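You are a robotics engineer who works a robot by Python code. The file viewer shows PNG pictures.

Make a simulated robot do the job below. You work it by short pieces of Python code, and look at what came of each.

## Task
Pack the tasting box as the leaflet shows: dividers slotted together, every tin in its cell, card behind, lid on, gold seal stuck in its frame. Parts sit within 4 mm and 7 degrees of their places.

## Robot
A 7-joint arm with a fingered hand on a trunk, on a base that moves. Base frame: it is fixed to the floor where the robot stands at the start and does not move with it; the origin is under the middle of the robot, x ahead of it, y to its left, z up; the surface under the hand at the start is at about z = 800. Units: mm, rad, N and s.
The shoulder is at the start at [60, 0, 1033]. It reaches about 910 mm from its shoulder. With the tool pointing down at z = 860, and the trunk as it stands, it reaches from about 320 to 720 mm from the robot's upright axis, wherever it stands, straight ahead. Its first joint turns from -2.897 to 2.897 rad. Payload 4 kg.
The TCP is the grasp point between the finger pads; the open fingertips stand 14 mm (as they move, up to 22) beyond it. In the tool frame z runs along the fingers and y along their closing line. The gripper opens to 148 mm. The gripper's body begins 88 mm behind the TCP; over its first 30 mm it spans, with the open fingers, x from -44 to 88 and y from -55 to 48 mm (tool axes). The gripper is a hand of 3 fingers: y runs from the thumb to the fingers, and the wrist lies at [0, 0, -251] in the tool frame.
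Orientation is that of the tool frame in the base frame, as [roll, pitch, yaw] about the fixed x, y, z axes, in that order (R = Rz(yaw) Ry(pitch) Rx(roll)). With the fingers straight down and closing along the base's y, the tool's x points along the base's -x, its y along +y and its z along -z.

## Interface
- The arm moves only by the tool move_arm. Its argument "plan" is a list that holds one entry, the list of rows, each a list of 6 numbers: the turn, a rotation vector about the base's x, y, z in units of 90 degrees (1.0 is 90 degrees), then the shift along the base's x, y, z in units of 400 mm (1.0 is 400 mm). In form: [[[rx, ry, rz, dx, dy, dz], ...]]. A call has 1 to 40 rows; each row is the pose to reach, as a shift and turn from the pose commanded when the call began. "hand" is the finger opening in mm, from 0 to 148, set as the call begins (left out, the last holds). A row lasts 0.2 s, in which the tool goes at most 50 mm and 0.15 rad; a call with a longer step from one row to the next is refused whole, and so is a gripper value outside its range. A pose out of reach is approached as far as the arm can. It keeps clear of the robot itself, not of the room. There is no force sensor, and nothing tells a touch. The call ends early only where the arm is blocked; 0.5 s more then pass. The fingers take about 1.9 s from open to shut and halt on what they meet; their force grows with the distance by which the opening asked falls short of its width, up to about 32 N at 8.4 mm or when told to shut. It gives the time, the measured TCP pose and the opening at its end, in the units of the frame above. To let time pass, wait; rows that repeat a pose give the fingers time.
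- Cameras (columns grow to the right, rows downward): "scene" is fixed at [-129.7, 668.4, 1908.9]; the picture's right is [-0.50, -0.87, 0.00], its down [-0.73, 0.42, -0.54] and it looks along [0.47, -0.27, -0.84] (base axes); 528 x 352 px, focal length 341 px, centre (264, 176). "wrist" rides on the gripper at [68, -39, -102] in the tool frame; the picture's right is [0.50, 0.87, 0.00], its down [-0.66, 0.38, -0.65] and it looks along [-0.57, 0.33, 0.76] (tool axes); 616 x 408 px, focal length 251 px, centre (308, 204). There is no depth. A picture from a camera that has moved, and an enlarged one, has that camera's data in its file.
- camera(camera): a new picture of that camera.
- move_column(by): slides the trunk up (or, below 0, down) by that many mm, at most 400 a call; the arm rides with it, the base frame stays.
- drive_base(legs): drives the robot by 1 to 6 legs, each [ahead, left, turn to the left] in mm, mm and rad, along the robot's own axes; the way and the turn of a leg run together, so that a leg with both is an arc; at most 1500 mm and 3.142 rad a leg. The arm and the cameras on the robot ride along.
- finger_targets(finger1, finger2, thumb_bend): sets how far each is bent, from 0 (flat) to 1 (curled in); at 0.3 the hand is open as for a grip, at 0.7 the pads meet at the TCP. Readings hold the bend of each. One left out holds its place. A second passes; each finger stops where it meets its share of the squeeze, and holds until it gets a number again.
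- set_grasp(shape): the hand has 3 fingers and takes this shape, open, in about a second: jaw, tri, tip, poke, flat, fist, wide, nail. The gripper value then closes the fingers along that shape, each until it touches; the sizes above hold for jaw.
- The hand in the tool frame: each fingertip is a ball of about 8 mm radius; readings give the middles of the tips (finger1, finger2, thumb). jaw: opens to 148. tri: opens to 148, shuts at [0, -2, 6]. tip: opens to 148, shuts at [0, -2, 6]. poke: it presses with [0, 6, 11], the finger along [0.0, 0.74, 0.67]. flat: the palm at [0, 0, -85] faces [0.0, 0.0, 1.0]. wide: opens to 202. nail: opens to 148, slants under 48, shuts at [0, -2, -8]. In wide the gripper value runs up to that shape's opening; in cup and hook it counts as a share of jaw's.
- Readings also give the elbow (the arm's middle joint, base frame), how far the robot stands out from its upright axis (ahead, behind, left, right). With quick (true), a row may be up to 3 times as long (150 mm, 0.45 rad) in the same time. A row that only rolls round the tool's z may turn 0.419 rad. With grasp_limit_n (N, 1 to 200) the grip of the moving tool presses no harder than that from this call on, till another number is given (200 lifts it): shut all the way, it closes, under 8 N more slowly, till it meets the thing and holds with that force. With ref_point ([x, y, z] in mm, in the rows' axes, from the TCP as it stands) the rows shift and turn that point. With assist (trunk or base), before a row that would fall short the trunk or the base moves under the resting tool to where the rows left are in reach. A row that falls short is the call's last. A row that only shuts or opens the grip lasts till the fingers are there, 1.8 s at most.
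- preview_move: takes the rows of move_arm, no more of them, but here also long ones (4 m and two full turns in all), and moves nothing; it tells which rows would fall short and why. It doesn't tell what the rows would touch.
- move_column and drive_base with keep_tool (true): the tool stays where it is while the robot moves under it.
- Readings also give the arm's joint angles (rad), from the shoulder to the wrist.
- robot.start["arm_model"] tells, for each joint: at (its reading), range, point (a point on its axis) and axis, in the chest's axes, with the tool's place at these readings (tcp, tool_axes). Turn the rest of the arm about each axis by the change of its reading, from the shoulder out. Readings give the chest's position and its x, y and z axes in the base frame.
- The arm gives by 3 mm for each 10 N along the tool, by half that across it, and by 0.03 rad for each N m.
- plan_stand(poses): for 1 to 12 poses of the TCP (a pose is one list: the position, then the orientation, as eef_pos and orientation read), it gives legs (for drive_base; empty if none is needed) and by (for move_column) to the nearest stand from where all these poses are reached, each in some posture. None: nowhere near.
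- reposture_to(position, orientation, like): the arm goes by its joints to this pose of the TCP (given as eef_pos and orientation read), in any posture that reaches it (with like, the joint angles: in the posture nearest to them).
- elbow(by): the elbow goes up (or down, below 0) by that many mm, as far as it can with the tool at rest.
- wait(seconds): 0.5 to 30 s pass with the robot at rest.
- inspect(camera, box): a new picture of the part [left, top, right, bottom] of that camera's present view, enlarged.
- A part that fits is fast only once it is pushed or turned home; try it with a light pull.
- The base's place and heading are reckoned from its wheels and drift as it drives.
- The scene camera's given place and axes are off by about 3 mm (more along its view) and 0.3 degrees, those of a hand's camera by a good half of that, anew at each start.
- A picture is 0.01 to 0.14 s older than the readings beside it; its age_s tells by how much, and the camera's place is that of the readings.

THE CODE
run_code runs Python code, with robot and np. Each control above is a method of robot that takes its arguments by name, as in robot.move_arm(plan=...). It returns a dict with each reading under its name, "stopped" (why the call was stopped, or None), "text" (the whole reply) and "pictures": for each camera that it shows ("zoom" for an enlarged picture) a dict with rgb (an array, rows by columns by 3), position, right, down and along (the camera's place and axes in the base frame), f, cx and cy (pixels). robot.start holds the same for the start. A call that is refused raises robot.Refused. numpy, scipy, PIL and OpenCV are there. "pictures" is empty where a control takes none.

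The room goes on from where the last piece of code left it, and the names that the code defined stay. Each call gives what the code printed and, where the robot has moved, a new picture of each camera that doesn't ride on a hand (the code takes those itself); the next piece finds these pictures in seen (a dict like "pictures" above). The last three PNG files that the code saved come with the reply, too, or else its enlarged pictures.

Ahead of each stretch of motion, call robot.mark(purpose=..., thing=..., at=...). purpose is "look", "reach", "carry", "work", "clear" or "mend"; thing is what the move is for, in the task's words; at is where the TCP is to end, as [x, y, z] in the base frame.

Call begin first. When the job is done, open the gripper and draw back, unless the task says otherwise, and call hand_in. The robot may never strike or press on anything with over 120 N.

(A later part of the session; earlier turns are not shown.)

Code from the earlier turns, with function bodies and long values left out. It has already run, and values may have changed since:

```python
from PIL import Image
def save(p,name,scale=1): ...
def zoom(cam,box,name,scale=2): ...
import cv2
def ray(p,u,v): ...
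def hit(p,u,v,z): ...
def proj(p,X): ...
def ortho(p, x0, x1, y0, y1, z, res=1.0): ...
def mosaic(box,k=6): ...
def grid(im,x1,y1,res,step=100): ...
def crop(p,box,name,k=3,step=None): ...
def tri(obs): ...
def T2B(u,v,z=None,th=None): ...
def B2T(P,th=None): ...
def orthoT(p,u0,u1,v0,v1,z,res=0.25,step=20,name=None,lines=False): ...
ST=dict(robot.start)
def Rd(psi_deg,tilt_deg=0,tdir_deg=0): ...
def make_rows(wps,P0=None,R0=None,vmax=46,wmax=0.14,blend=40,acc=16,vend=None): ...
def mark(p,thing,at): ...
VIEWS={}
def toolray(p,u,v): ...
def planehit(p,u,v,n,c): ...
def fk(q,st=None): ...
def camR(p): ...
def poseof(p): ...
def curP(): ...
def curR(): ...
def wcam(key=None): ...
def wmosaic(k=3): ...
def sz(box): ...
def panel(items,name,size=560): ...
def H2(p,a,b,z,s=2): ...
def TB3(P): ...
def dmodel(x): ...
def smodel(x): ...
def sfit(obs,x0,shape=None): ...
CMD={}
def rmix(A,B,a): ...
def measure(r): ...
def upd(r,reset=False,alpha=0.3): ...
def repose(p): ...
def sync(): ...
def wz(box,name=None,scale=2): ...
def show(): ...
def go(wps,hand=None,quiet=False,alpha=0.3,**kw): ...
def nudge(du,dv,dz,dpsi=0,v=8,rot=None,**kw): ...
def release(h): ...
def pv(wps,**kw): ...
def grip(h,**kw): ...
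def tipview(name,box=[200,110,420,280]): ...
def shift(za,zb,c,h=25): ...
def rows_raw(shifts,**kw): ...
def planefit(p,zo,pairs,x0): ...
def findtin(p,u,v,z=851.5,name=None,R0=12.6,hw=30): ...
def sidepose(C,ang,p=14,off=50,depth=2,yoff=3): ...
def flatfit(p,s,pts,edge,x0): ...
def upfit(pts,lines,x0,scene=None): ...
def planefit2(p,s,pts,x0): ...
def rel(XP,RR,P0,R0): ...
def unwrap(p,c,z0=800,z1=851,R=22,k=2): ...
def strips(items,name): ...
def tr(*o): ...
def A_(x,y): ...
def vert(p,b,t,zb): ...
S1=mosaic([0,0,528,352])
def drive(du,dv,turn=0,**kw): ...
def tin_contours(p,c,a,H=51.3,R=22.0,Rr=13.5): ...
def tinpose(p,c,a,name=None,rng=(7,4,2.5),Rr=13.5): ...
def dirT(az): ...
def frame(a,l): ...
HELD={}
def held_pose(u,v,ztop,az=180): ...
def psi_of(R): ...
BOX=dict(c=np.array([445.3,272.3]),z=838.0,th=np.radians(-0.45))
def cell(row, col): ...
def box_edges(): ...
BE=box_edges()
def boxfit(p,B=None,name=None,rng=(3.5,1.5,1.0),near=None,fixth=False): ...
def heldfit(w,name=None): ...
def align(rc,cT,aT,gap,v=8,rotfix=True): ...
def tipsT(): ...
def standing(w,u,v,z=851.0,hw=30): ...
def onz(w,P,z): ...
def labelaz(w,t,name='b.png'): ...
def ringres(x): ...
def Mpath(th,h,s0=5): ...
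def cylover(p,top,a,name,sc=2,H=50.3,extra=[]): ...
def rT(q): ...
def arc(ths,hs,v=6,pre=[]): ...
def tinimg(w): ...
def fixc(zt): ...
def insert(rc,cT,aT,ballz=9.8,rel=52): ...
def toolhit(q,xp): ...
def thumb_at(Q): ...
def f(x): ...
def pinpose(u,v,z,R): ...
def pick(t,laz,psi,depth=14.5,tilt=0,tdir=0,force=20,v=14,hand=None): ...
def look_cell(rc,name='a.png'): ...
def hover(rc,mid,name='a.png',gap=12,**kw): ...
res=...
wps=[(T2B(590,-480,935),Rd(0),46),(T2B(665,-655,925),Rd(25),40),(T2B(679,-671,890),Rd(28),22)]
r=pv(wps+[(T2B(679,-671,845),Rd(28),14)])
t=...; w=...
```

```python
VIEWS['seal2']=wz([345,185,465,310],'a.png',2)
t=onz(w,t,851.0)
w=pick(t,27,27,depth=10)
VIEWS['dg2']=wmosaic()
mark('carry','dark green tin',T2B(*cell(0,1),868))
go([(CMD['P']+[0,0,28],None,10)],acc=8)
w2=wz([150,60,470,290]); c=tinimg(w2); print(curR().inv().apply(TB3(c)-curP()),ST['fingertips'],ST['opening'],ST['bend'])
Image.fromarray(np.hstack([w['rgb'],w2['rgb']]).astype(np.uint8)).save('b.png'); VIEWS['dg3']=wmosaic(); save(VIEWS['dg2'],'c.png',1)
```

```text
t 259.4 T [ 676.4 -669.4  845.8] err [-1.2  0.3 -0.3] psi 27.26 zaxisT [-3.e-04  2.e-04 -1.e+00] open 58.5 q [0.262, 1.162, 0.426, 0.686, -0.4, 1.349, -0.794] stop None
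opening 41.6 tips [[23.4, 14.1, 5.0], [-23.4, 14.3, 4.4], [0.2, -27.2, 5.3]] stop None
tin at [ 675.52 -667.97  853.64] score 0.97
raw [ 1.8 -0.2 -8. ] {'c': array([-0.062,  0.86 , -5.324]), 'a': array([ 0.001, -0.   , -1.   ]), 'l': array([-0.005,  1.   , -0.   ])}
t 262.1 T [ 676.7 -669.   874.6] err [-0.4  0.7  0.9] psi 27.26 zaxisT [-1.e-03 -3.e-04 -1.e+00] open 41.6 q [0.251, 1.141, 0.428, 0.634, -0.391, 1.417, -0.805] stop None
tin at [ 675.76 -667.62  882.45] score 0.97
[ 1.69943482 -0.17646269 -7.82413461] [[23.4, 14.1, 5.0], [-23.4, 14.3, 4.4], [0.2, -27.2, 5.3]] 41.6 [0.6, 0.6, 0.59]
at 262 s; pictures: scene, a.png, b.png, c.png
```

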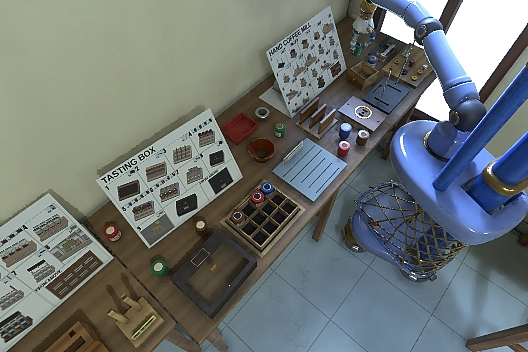

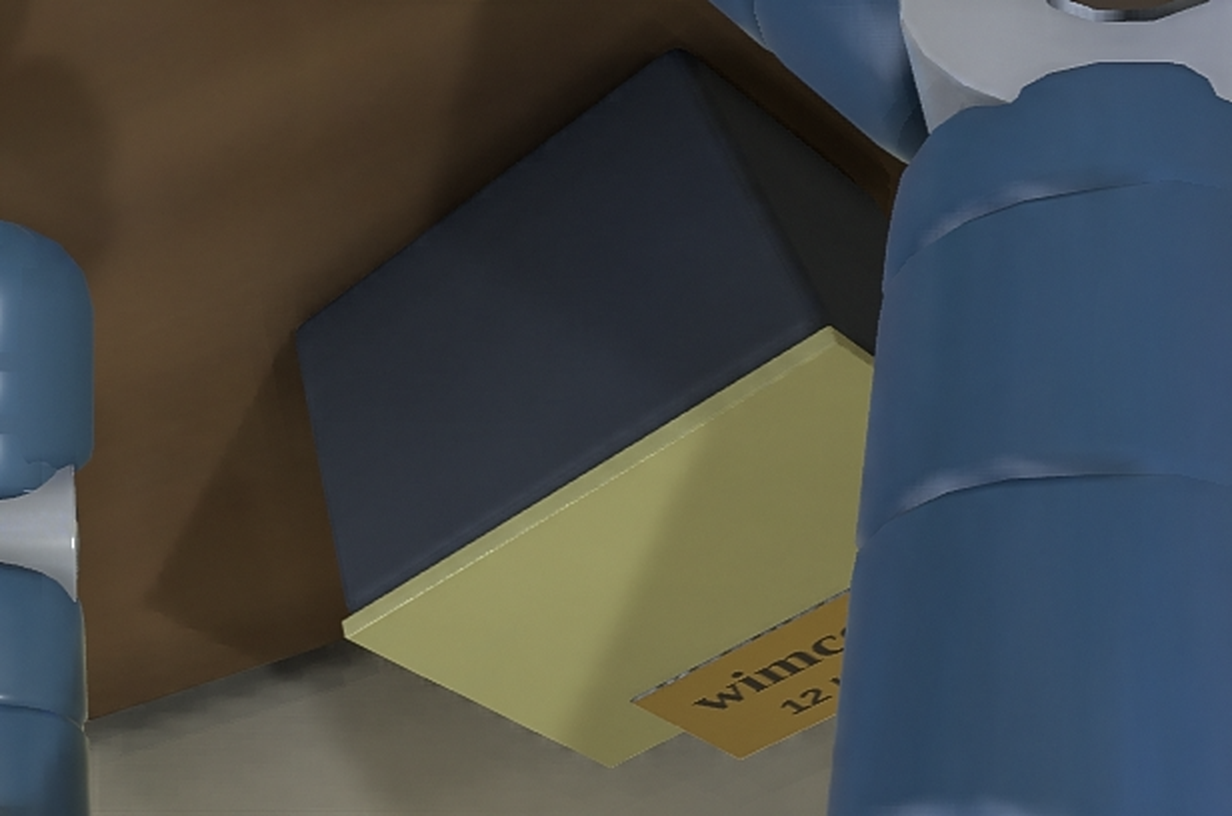

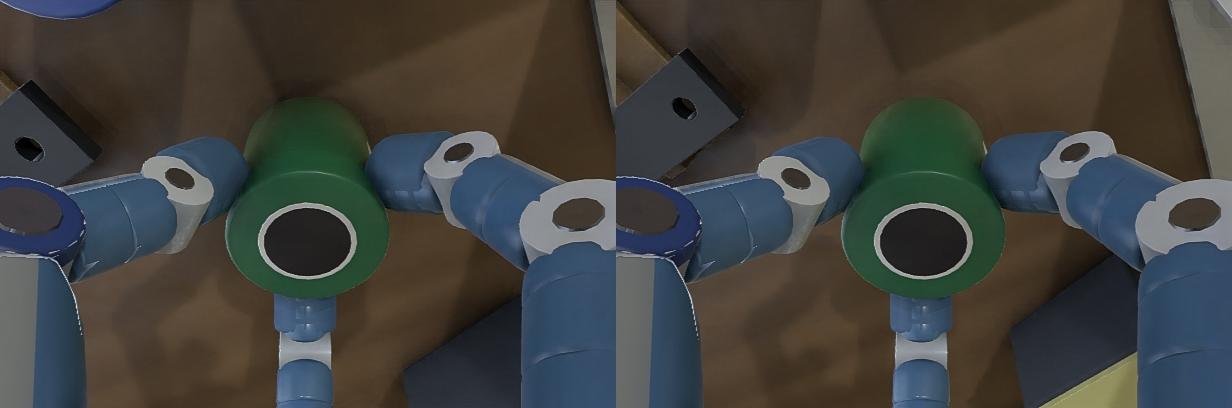

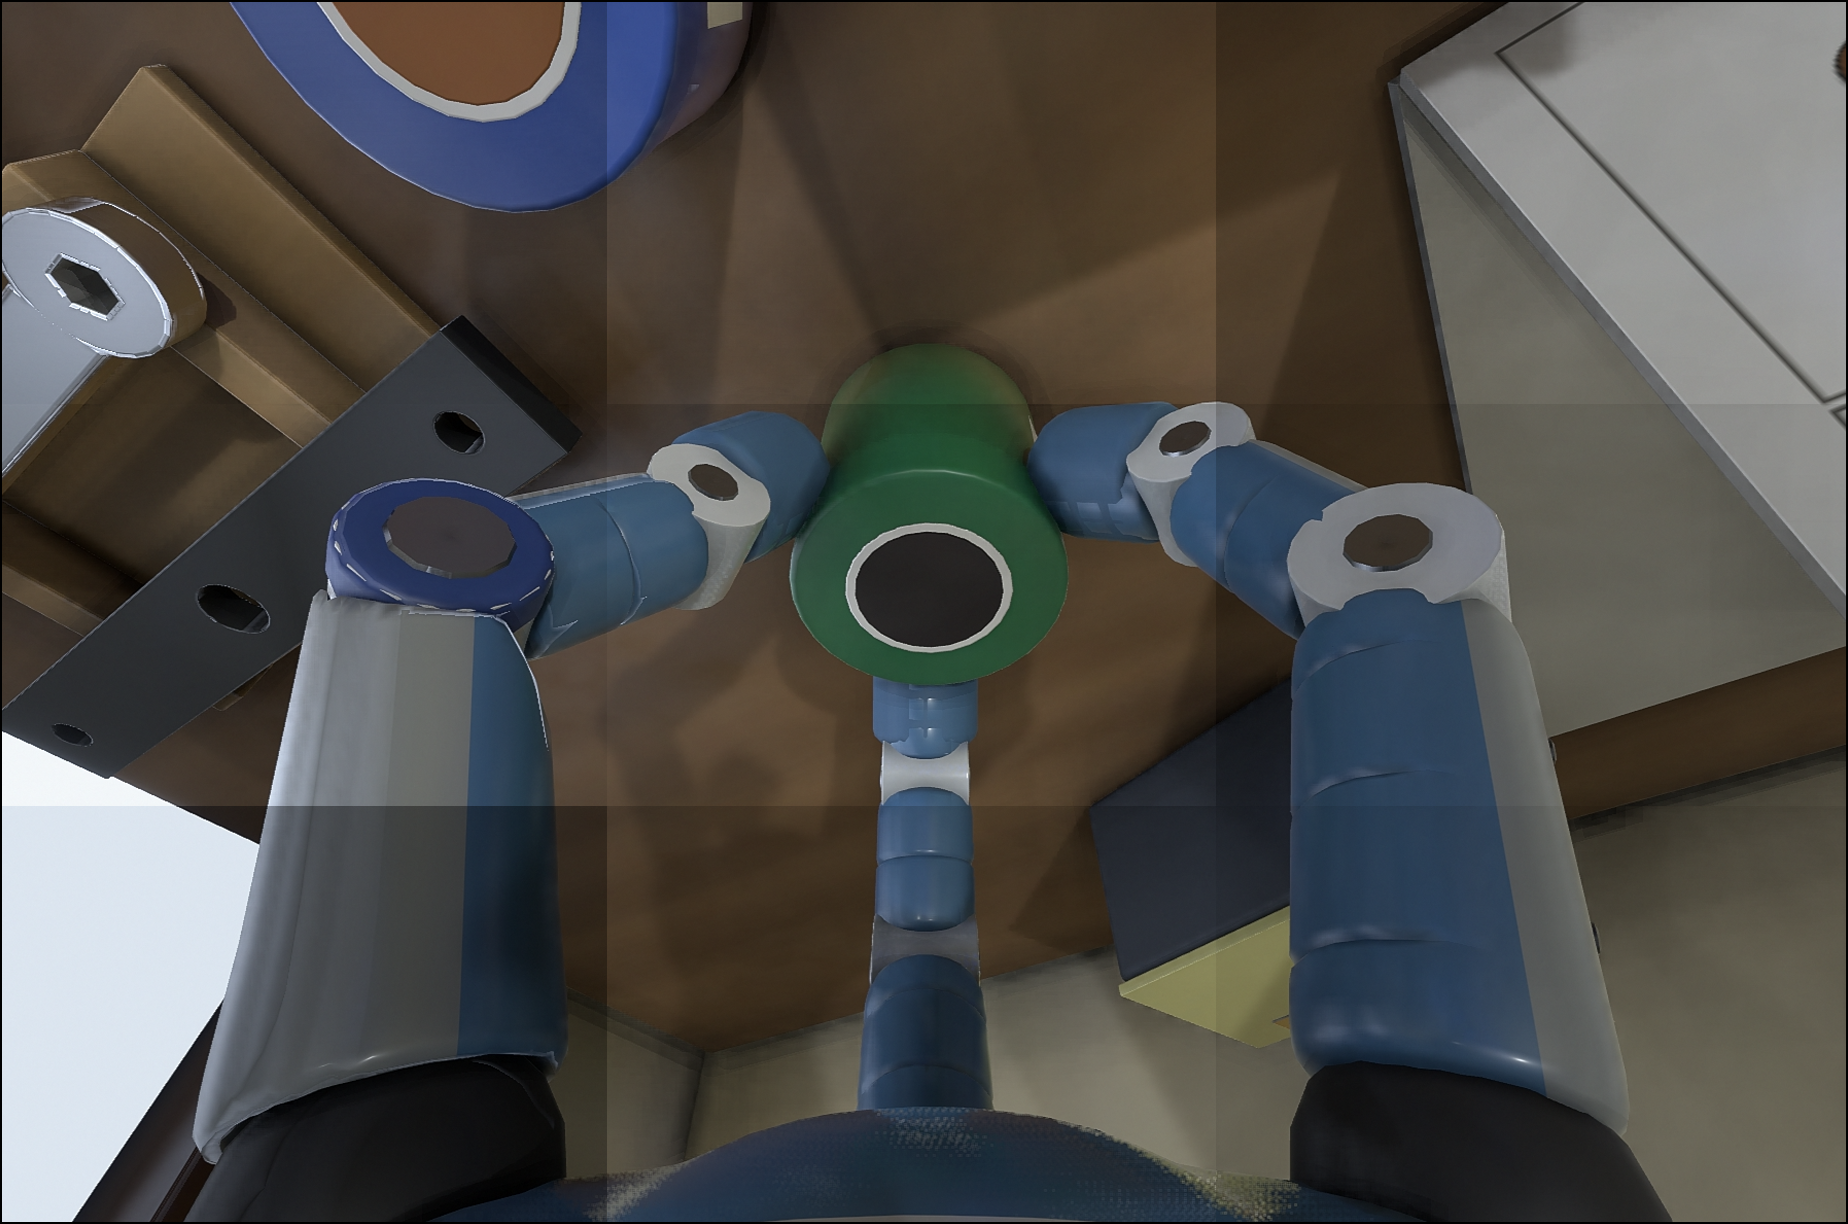

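```python
go([(CMD['P']+[0,0,35],Rd(31),18),(T2B(660,-655,945),Rd(39),20)],acc=8,blend=25)
w=wmosaic(); VIEWS['dg4']=w; save(w,'a.png',1); print(ST['opening'])
p=VIEWS['seal2']
print('block foot',H2(p,298,330,800,2),H2(p,678,48,800,2))
for z in (850,855,860,865): print(z,[H2(p,*q,z,2).round(1) for q in((344,637),(833,338),(611,768),(632,700),(741,759))])
```

```text
t 263.8 T [ 660.5 -654.6  946. ] err [0.7 0.5 1.3] psi 38.94 zaxisT [-0.0021  0.0015 -1.    ] open 41.6 q [0.276, 0.991, 0.466, 0.721, -0.384, 1.491, -0.981] stop None
41.6
block foot [ 818.62 -695.27  800.  ] [ 792.46 -621.01  800.  ]
850 [array([ 832.9, -702.2,  850. ]), array([ 802.8, -620.3,  850. ]), array([ 895. , -680.1,  850. ]), array([ 875.2, -670. ,  850. ]), array([ 903.9, -660.3,  850. ])]
855 [array([ 825.1, -699.6,  855. ]), array([ 796. , -620.6,  855. ]), array([ 885. , -678.2,  855. ]), array([ 865.9, -668.5,  855. ]), array([ 893.6, -659.1,  855. ])]
860 [array([ 817.3, -697. ,  860. ]), array([ 789.3, -620.9,  860. ]), array([ 875. , -676.4,  860. ]), array([ 856.6, -667.1,  860. ]), array([ 883.3, -658. ,  860. ])]
865 [array([ 809.5, -694.4,  865. ]), array([ 782.5, -621.2,  865. ]), array([ 865. , -674.6,  865. ]), array([ 847.3, -665.6,  865. ]), array([ 873. , -656.9,  865. ])]
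at 264 s; pictures: scene, a.png
```

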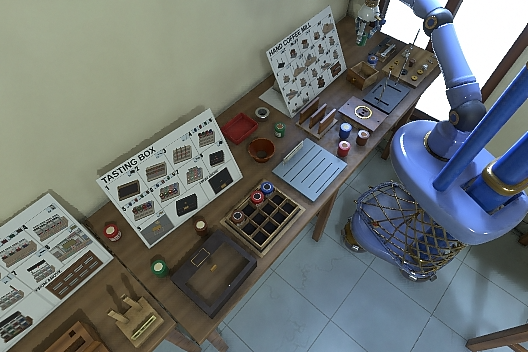

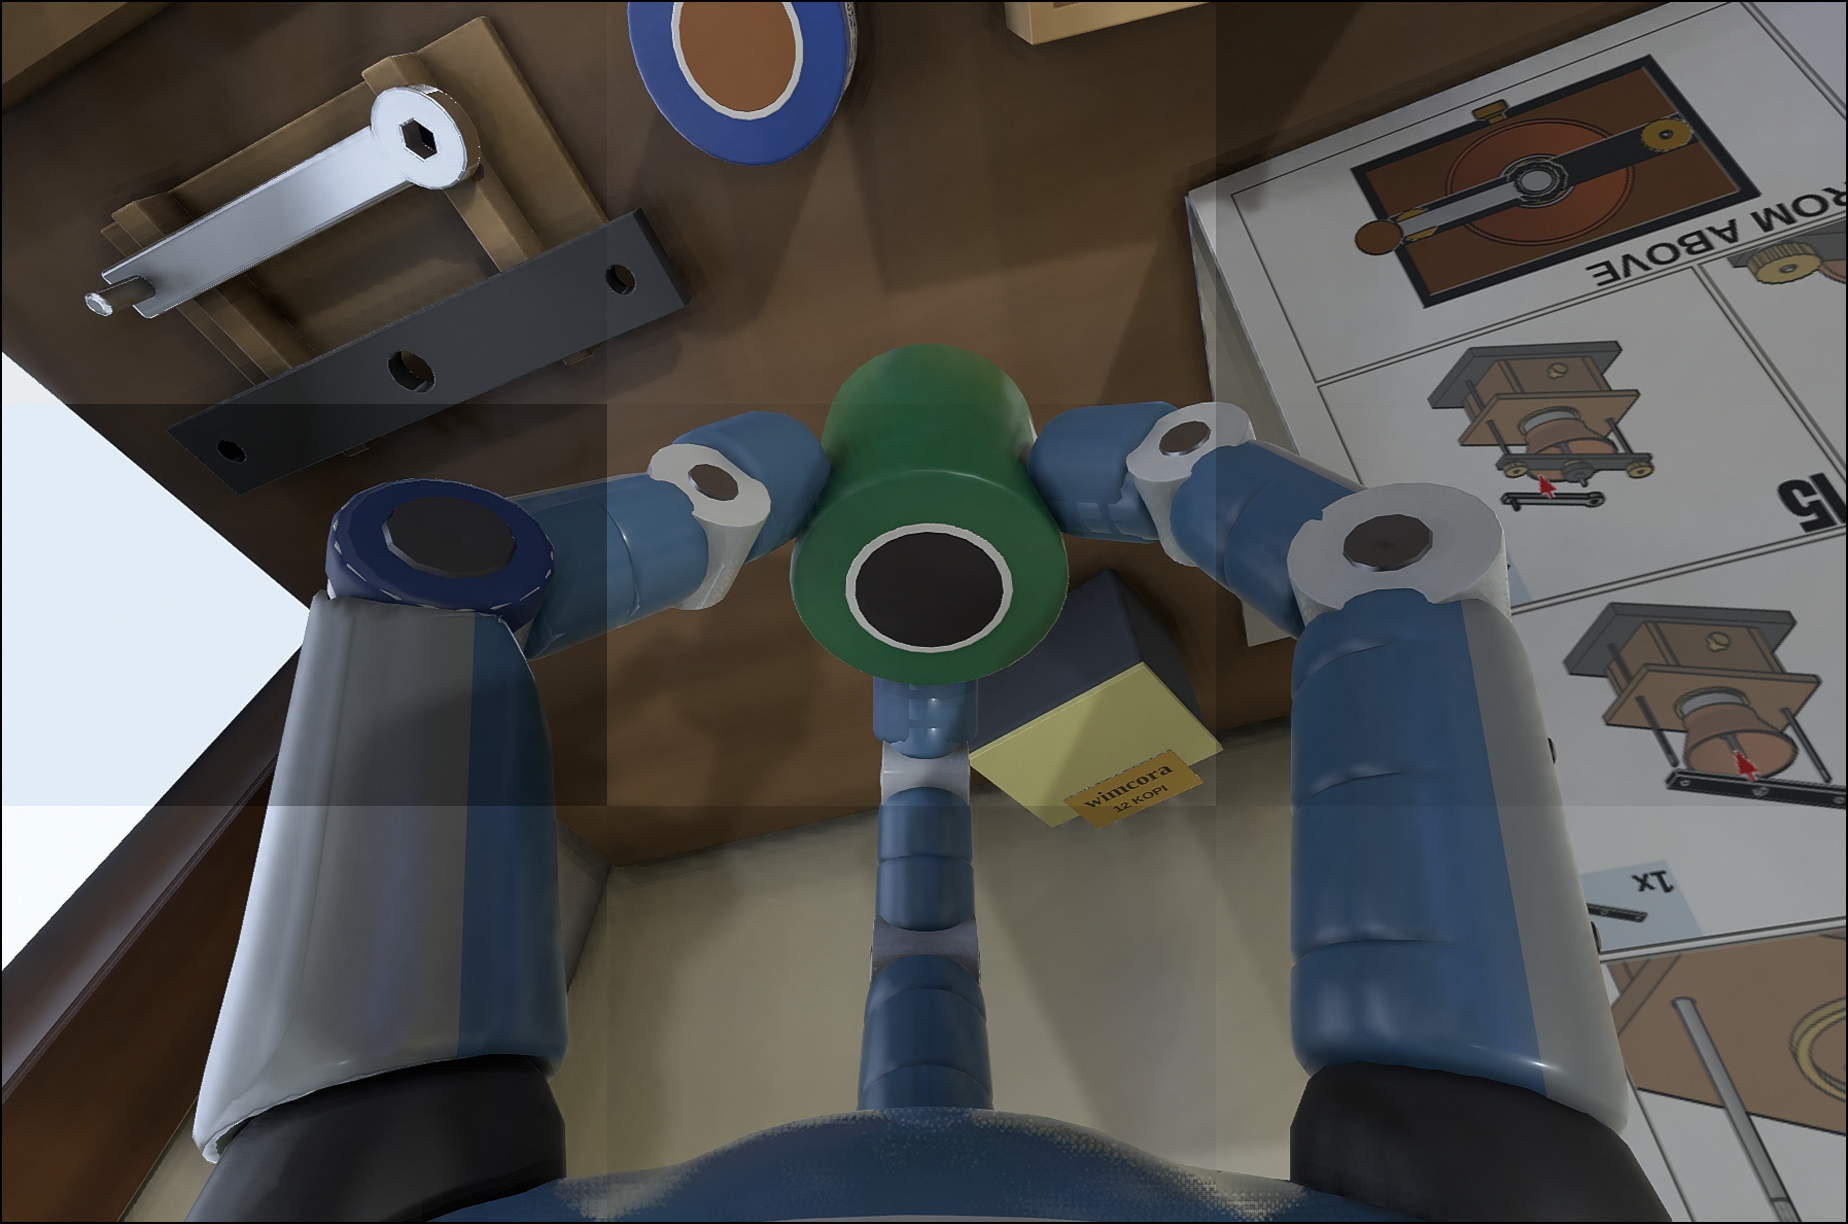

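```python
VIEWS['seal3']=wz([310,180,430,285],'b.png',2)
wps=[(T2B(590,-540,946),Rd(65),28),(T2B(520,-200,946),Rd(125),30),(T2B(502,20,925),Rd(165),30)]
r=pv(wps,acc=8)
if 'every row' in r['text']:
    go(wps,acc=8,blend=80); print(ST['opening'])
    drive(1,215); print(ST['opening'])
    BOX.update(c=np.array([447.5,273.0]),z=838.0)
    if ST['opening']>33: res=hover((0,1),[(T2B(498,280,922),Rd(178),24)],blend=25,gap=14)
```

```text
27 rows; every row is in reach
fingertips at the last pose, as now bent (base frame): [[456.0, 157.0, 920.0], [453.0, 204.0, 920.0], [495.0, 184.0, 920.0]]
t 269.7 T [500.3  18.7 925.2] err [-2.1 -1.6  0.3] psi -195.17 zaxisT [ 0.0029  0.0021 -1.    ] open 41.5 q [-0.646, 0.932, 0.951, 1.183, -0.735, 1.36, -1.681] stop None
41.5
stand T [  44.5 -155.9] heading -19.0 stop None
t 272.1 T [498.5 232.4 925.4] err [0. 0. 0.] psi -195.04 zaxisT [ 0.0042  0.0032 -1.    ] open 41.5 q [-0.648, 0.932, 0.951, 1.183, -0.735, 1.358, -1.679] stop None
41.5
hover [499.2 297.9 896.7] -179.7
7 rows; every row is in reach
fingertips at the last pose, as now bent (base frame): [[371.0, 417.0, 892.0], [356.0, 462.0, 892.0], [401.0, 453.0, 892.0]]
t 274.1 T [498.7 296.8 897. ] err [-0.6 -1.5  0.4] psi -179.95 zaxisT [ 9.0e-04  2.2e-03 -1.0e+00] open 41.5 q [-0.86, 1.117, 0.929, 0.855, -0.812, 1.45, -1.958] stop None
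box [448.16 274.41 838.3 ] deg -0.45 n 151 (u,v edges 89 62 ) res 0.65
cell [499.  299.3]
tin top [498.5 295.6 904.7] axis [-0.003  0.004  1.   ] bottom [498.6 295.4 854.4] res 0.26
in hand [ 1.2  0.3 -7.7] [-0.006  0.002 -1.   ]
at 274 s; pictures: scene, b.png, a.png
```

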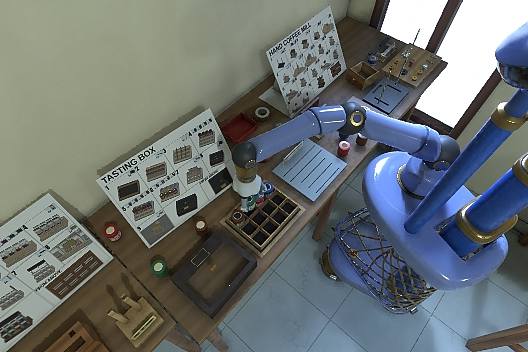

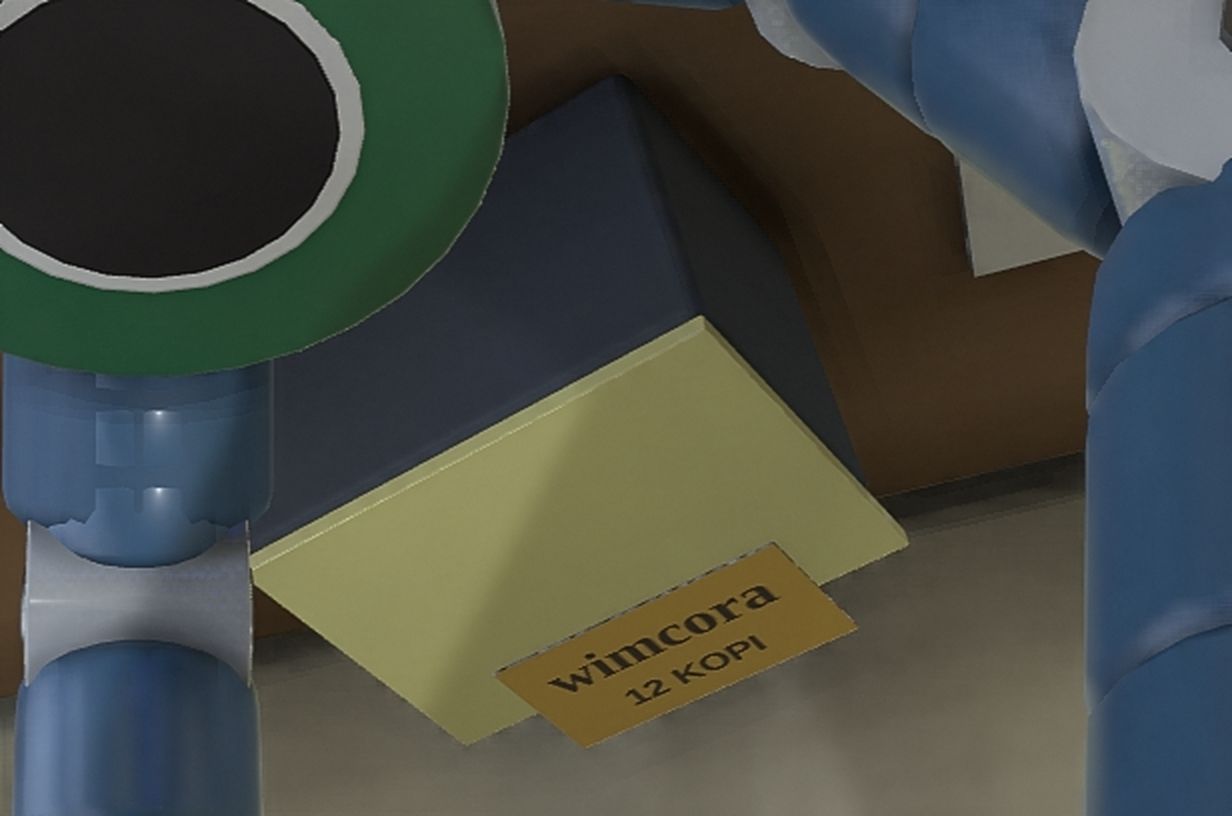

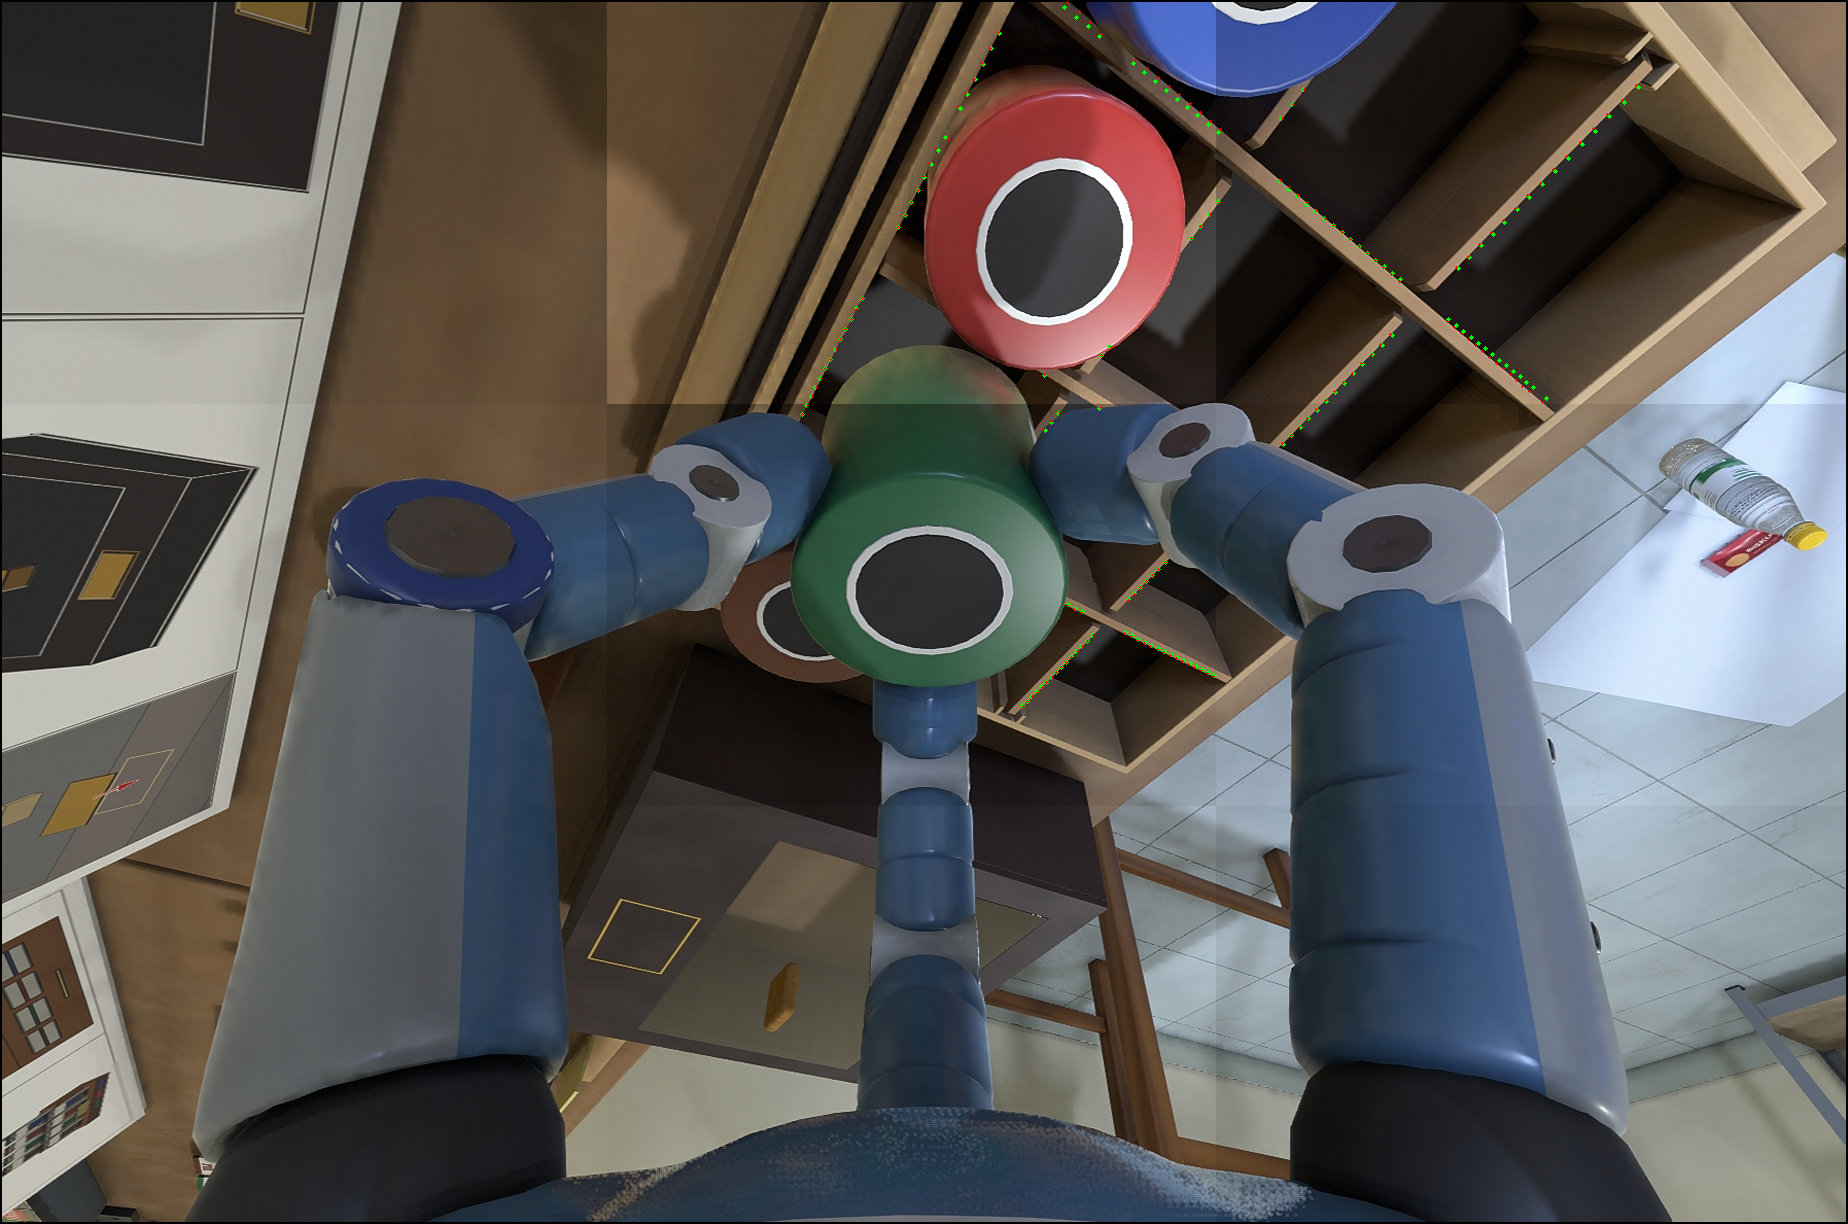

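```python
def gridview(w,name='a.png',res=0.2):
    c=BOX['c']; u0,u1,v0,v1=c[0]-95,c[0]+95,c[1]-115,c[1]+115; im=orthoT(w,u0,u1,v0,v1,BOX['z'],res,None).copy(); cs,sn=np.cos(BOX['th']),np.sin(BOX['th'])
    for q in BE[0]:
        U,V=c[0]+cs*q[0]-sn*q[1],c[1]+sn*q[0]+cs*q[1]; cv2.circle(im,(int(round((v1-V)/res-0.5)),int(round((u1-U)/res-0.5))),1,(0,255,0),-1)
    Image.fromarray(im).save(name)
w=VIEWS['last']; gridview(w); print(standing(w,*cell(0,2),857.5),cell(0,2))
```

```text
tin at [499.71 249.96 858.02] score 0.97
[499.7148416  249.95948228 858.02315327] [498.60260349 248.68853225]
at 274 s; pictures: a.png
```

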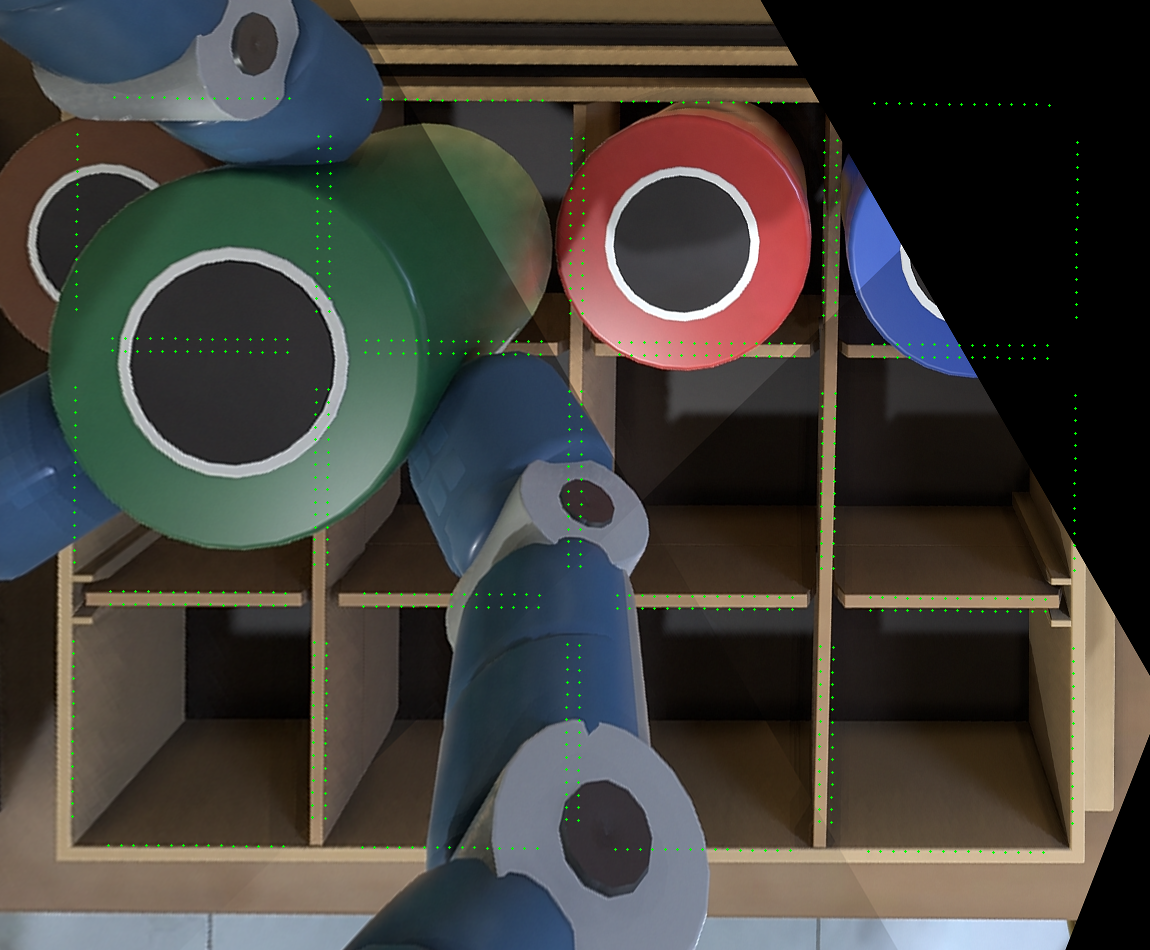

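```python
insert((0,1),*res,ballz=27.8,rel=49)
w=wz([150,60,470,290],'a.png',1); print(standing(w,*cell(0,1),857))
```

```text
descend 14.0 bottom above floor 21.5
t 275.4 T [498.5 300.8 871.3] err [-1.5 -0.6  0. ] psi -179.81 zaxisT [ 2.0e-04  3.7e-03 -1.0e+00] open 41.5 q [-0.864, 1.148, 0.911, 0.873, -0.82, 1.405, -1.946] stop None
tin at [496.88 302.13 858.33] score 0.97
[496.87952631 302.12748168 858.33306561]
at 277 s; pictures: scene, a.png
```

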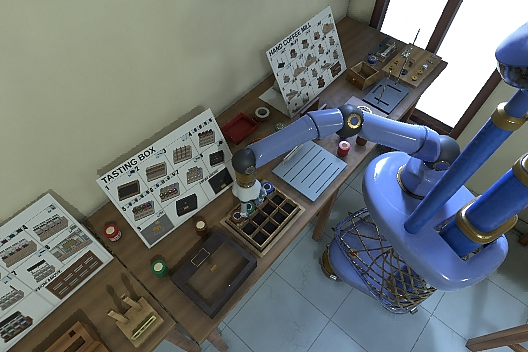

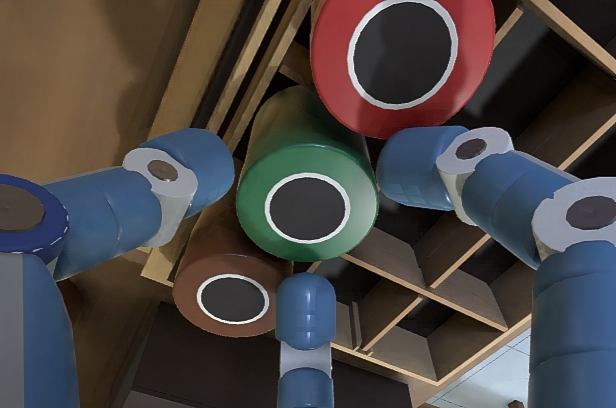

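```python
w=VIEWS['last']; camT=np.array([68,-39,-102.]); rt=np.array([0.5,0.866,0]); dn=np.array([-0.66,0.38,-0.65]); al=np.array([-0.57,0.33,0.76])
def th_(q,xp):
    d=al+rt*(q[0]-w['cx'])/w['f']+dn*(q[1]-w['cy'])/w['f']; return camT+d*(xp-camT[0])/d[0]
print('DIP',th_((714,483),10),'PIP',th_((450,535),12.5),'pad',th_((831,462),0),'tip end',th_((775,413),2))
PLACED={(0,0),(0,1),(0,2),(0,3)}
def minball(rc,R,extra=3.0,margin=0.7):
    """lowest height of the tips' middle over the rim at which finger capsules clear seated tins and the rim"""
    ctr=cell(*rc); c=HELD['c']*[1,1,0]*0
    caps=[]
    for tp in ST['fingertips']:
        tp=np.array(tp); d=np.r_[tp[:2]/np.linalg.norm(tp[:2]),0]; b=tp+d*(3+extra); dip=tp+d*(13+extra)+[0,0,-21]
        caps+=[B2T(R.apply(b+(dip-b)*s)) for s in np.linspace(0,1,8)]
    caps=np.array(caps); tips=np.array([B2T(R.apply(t)) for t in ST['fingertips']]); off=B2T(R.apply(HELD['c']))
    for h in np.arange(9.8,35,0.25):
        Q=caps+np.r_[ctr-off[:2],BOX['z']+h-tips[:,2].min()]; ok=True
        for n in PLACED:
            dr=np.maximum(np.linalg.norm(Q[:,:2]-cell(*n),axis=1)-22.5,0); dz=np.maximum(Q[:,2]-(BOX['z']+19.8),0)
            if np.hypot(dr,dz).min()<10+margin: ok=False
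        if ok: return h
    return 35
mark('clear','dark green tin',T2B(490,280,905))
go([(CMD['P']+[0,0,16],None,18),(T2B(485,265,915),Rd(175),30)],blend=14,vend=20,quiet=True)
mark('reach','medium brown tin',T2B(370,-246,841))
wps=[(T2B(420,-60,920),Rd(135),46),(T2B(374,-235,905),Rd(113),40),(T2B(369,-245,886),Rd(111),20)]
r=pv(wps+[(T2B(369,-245,841),Rd(111),14)])
if 'every row' in r['text']:
    go(wps,hand=58,blend=[80,20]); print(B2T(np.array(ST['elbow'])))
    w=wmosaic(); save(w,'a.png',1); t=standing(w,369,-245,hw=40); labelaz(w,t)
```

```text
DIP [ 10.         -36.77332031 -17.24569456] PIP [ 12.5        -56.30351583 -45.89399323] pad [  0.         -19.00721227  18.95712531] tip end [  2.         -31.28639228  22.4259617 ]
18 rows; every row is in reach
fingertips at the last pose, as now bent (base frame): [[398.0, -116.0, 835.0], [441.0, -80.0, 835.0], [450.0, -135.0, 835.0]]
t 281.3 T [ 369.5 -245.8  885.4] err [ 0.6 -1.1 -0.8] psi 111.11 zaxisT [-8.0e-04  5.1e-03 -1.0e+00] open 56.1 q [0.993, 0.11, 1.107, 2.426, -0.152, 0.675, -2.037] stop None
[ 146.82923972 -218.29600171 1364.7       ]
tin at [ 367.01 -242.35  853.19] score 0.97
label edges: rise -118.25 117 -> centre -57.25 | fall -66.25 -20 -> centre -127.25
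at 281 s; pictures: scene, a.png, b.png
```

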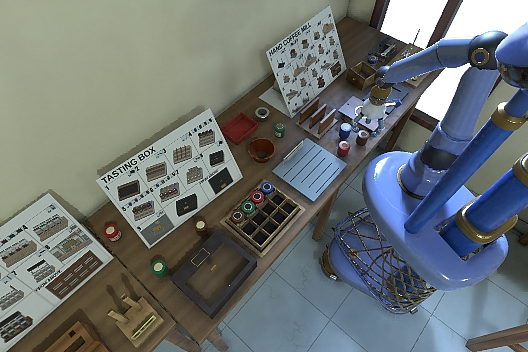

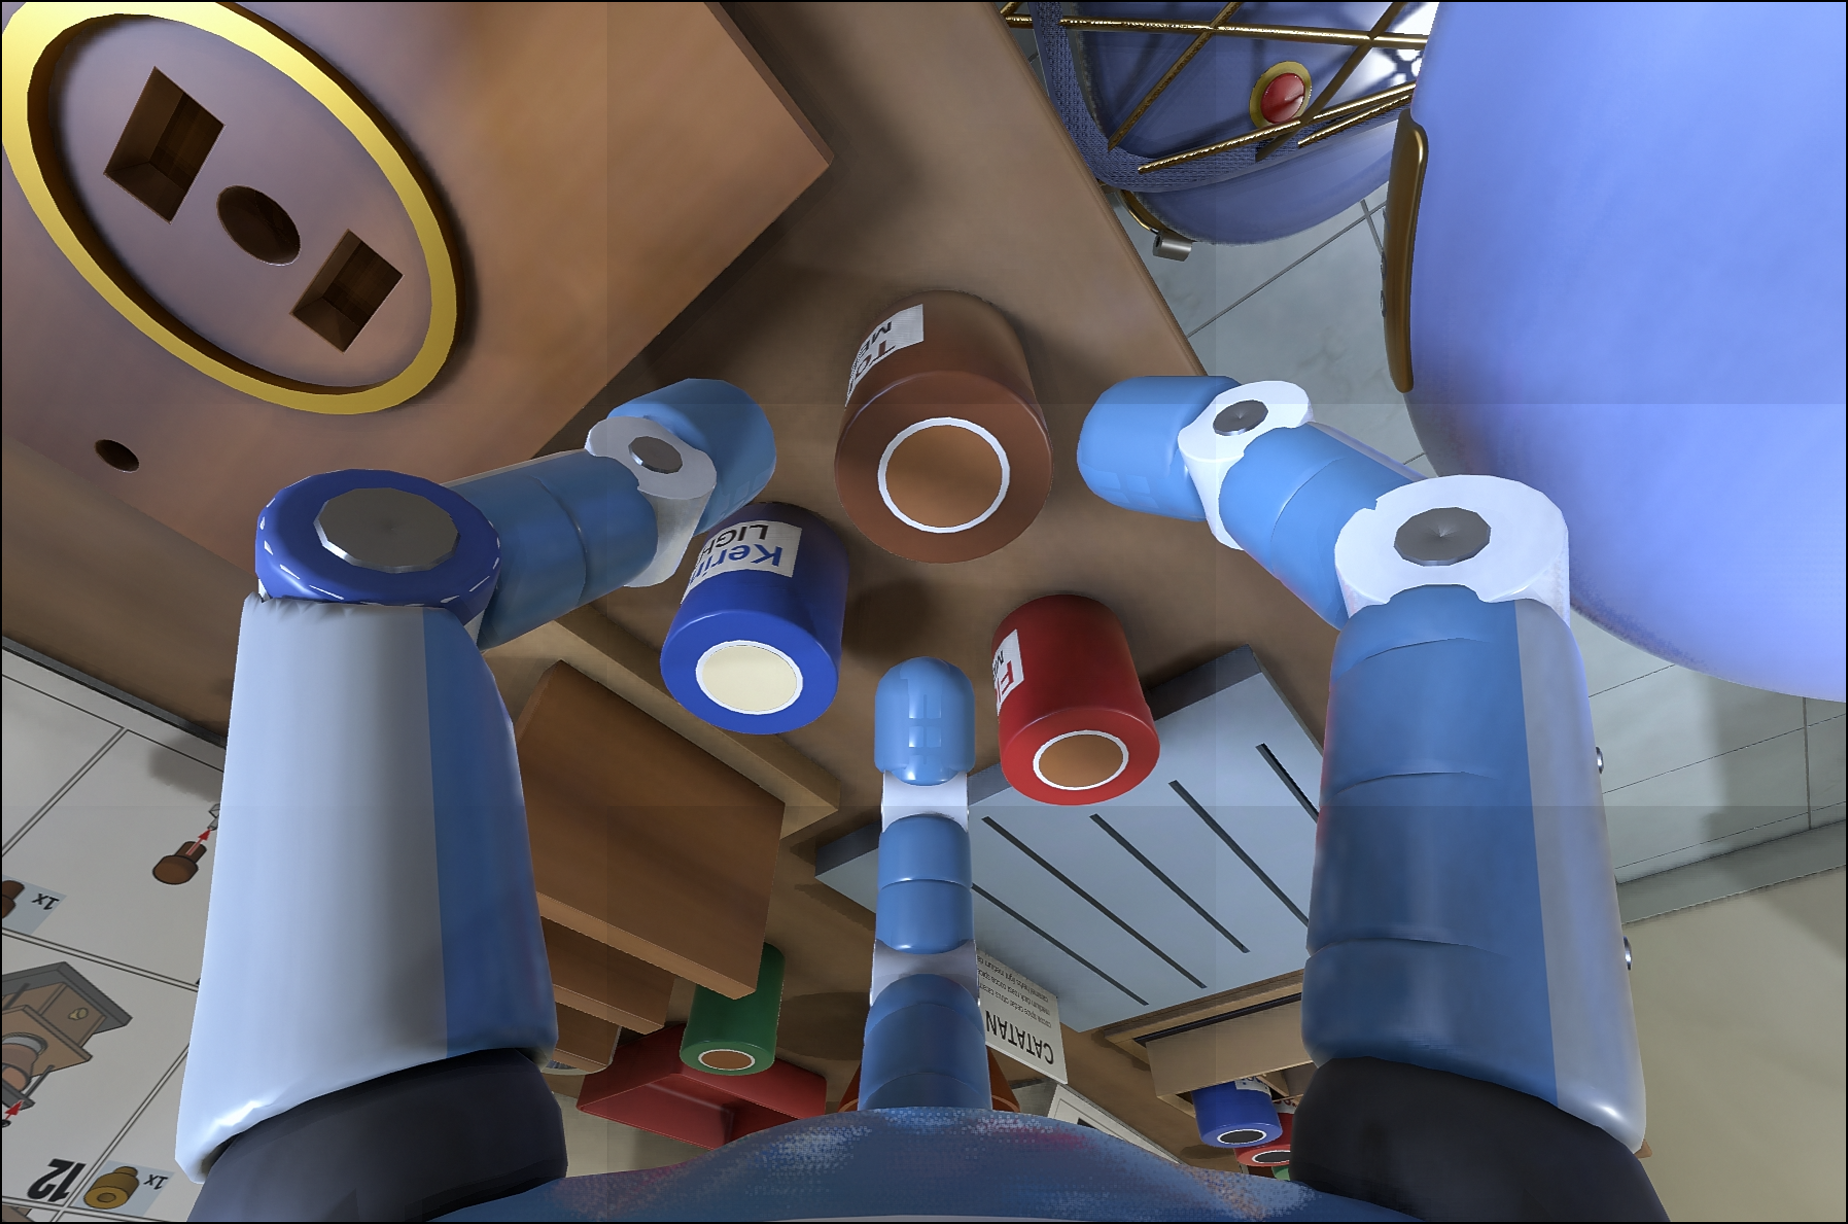

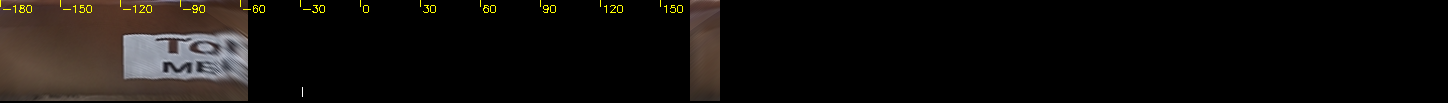

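```python
def minball(rc,R,extra=3.0,margin=0.7):
    ctr=cell(*rc); caps=[]
    for tp in ST['fingertips']:
        tp=np.array(tp); d=np.r_[tp[:2]/np.linalg.norm(tp[:2]),0]; b=tp+d*(2.5+extra); dip=tp+d*(10.5+extra)+[0,0,-22]
        caps+=[B2T(R.apply(b+(dip-b)*s)) for s in np.linspace(0,1,8)]
    caps=np.array(caps); tips=np.array([B2T(R.apply(t)) for t in ST['fingertips']]); off=B2T(R.apply(HELD['c']))
    for h in np.arange(9.8,35,0.25):
        Q=caps+np.r_[ctr-off[:2],BOX['z']+h-tips[:,2].min()]; ok=True
        for n in PLACED:
            dr=np.maximum(np.linalg.norm(Q[:,:2]-cell(*n),axis=1)-22.5,0); dz=np.maximum(Q[:,2]-(BOX['z']+19.8),0)
            if np.hypot(dr,dz).min()<10+margin: ok=False
        if ok: return h
    return 35
LAB={}
for nm,(u,v) in dict(light_blue=(444,-227),med_red=(394,-145)).items():
    q=standing(w,u,v); labelaz(w,q,nm+'.png'); LAB[nm]=q
t=onz(w,t,851.3)
w=pick(t,-57.25,116,depth=14); 
mark('carry','medium brown tin',T2B(*cell(1,0),853))
res=hover((1,0),[(CMD['P']+[0,0,70],None,20),(T2B(410,-60,925),Rd(70),30),(T2B(440,300,925),Rd(2),30)],blend=[30,80,30],gap=16)
if res: print('lowest tips',minball((1,0),curR()))
```

```text
tin at [ 441.42 -227.43  853.4 ] score 0.98
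label edges: rise -158.25 89 -> centre -97.25 | fall -79.75 -23 -> centre -140.75
tin at [ 393.42 -145.46  853.78] score 0.97
label edges: rise -83.75 155 -> centre -22.75 | fall -52.75 -48 -> centre -113.75
t 282.5 T [ 368.6 -241.1  842.7] err [ 0.6 -0.3  0.5] psi 115.86 zaxisT [ 0.002 -0.002 -1.   ] open 56.1 q [0.791, 0.276, 0.955, 2.475, -0.442, 0.55, -1.82] stop None
opening 41.3 tips [[23.1, 14.0, 6.3], [-23.6, 14.3, 4.6], [0.3, -27.1, 4.8]] stop None
tin at [ 367.73 -241.97  854.51] score 0.97
raw [  1.3  -0.5 -11.7] {'c': array([-1.094,  0.897, -8.444]), 'a': array([-0.002, -0.004, -1.   ]), 'l': array([-0.12 , -0.993,  0.004])}
hover [448.  351.6 895.9] -6.9
28 rows; every row is in reach
fingertips at the last pose, as now bent (base frame): [[319.0, 505.0, 890.0], [329.0, 459.0, 890.0], [283.0, 474.0, 891.0]]
t 290.3 T [448.8 352.  896.1] err [1.1 0.5 0.3] psi -6.85 zaxisT [-0.0023  0.0021 -1.    ] open 42.2 q [1.501, -1.234, 1.993, 0.723, 1.042, 1.564, 0.785] stop None
box [448.28 278.31 839.2 ] deg -0.21 n 108 (u,v edges 25 83 ) res 0.19
cell [448.6 354.3]
tin top [449.1 351.6 905. ] axis [-0.007  0.009  1.   ] bottom [449.4 351.1 854.7] res 1.05
in hand [-0.3  0.3 -8.9] [ 0.01 -0.01 -1.  ]
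lowest tips 9.8
at 290 s; pictures: scene, light_blue.png, med_red.png, a.png
```

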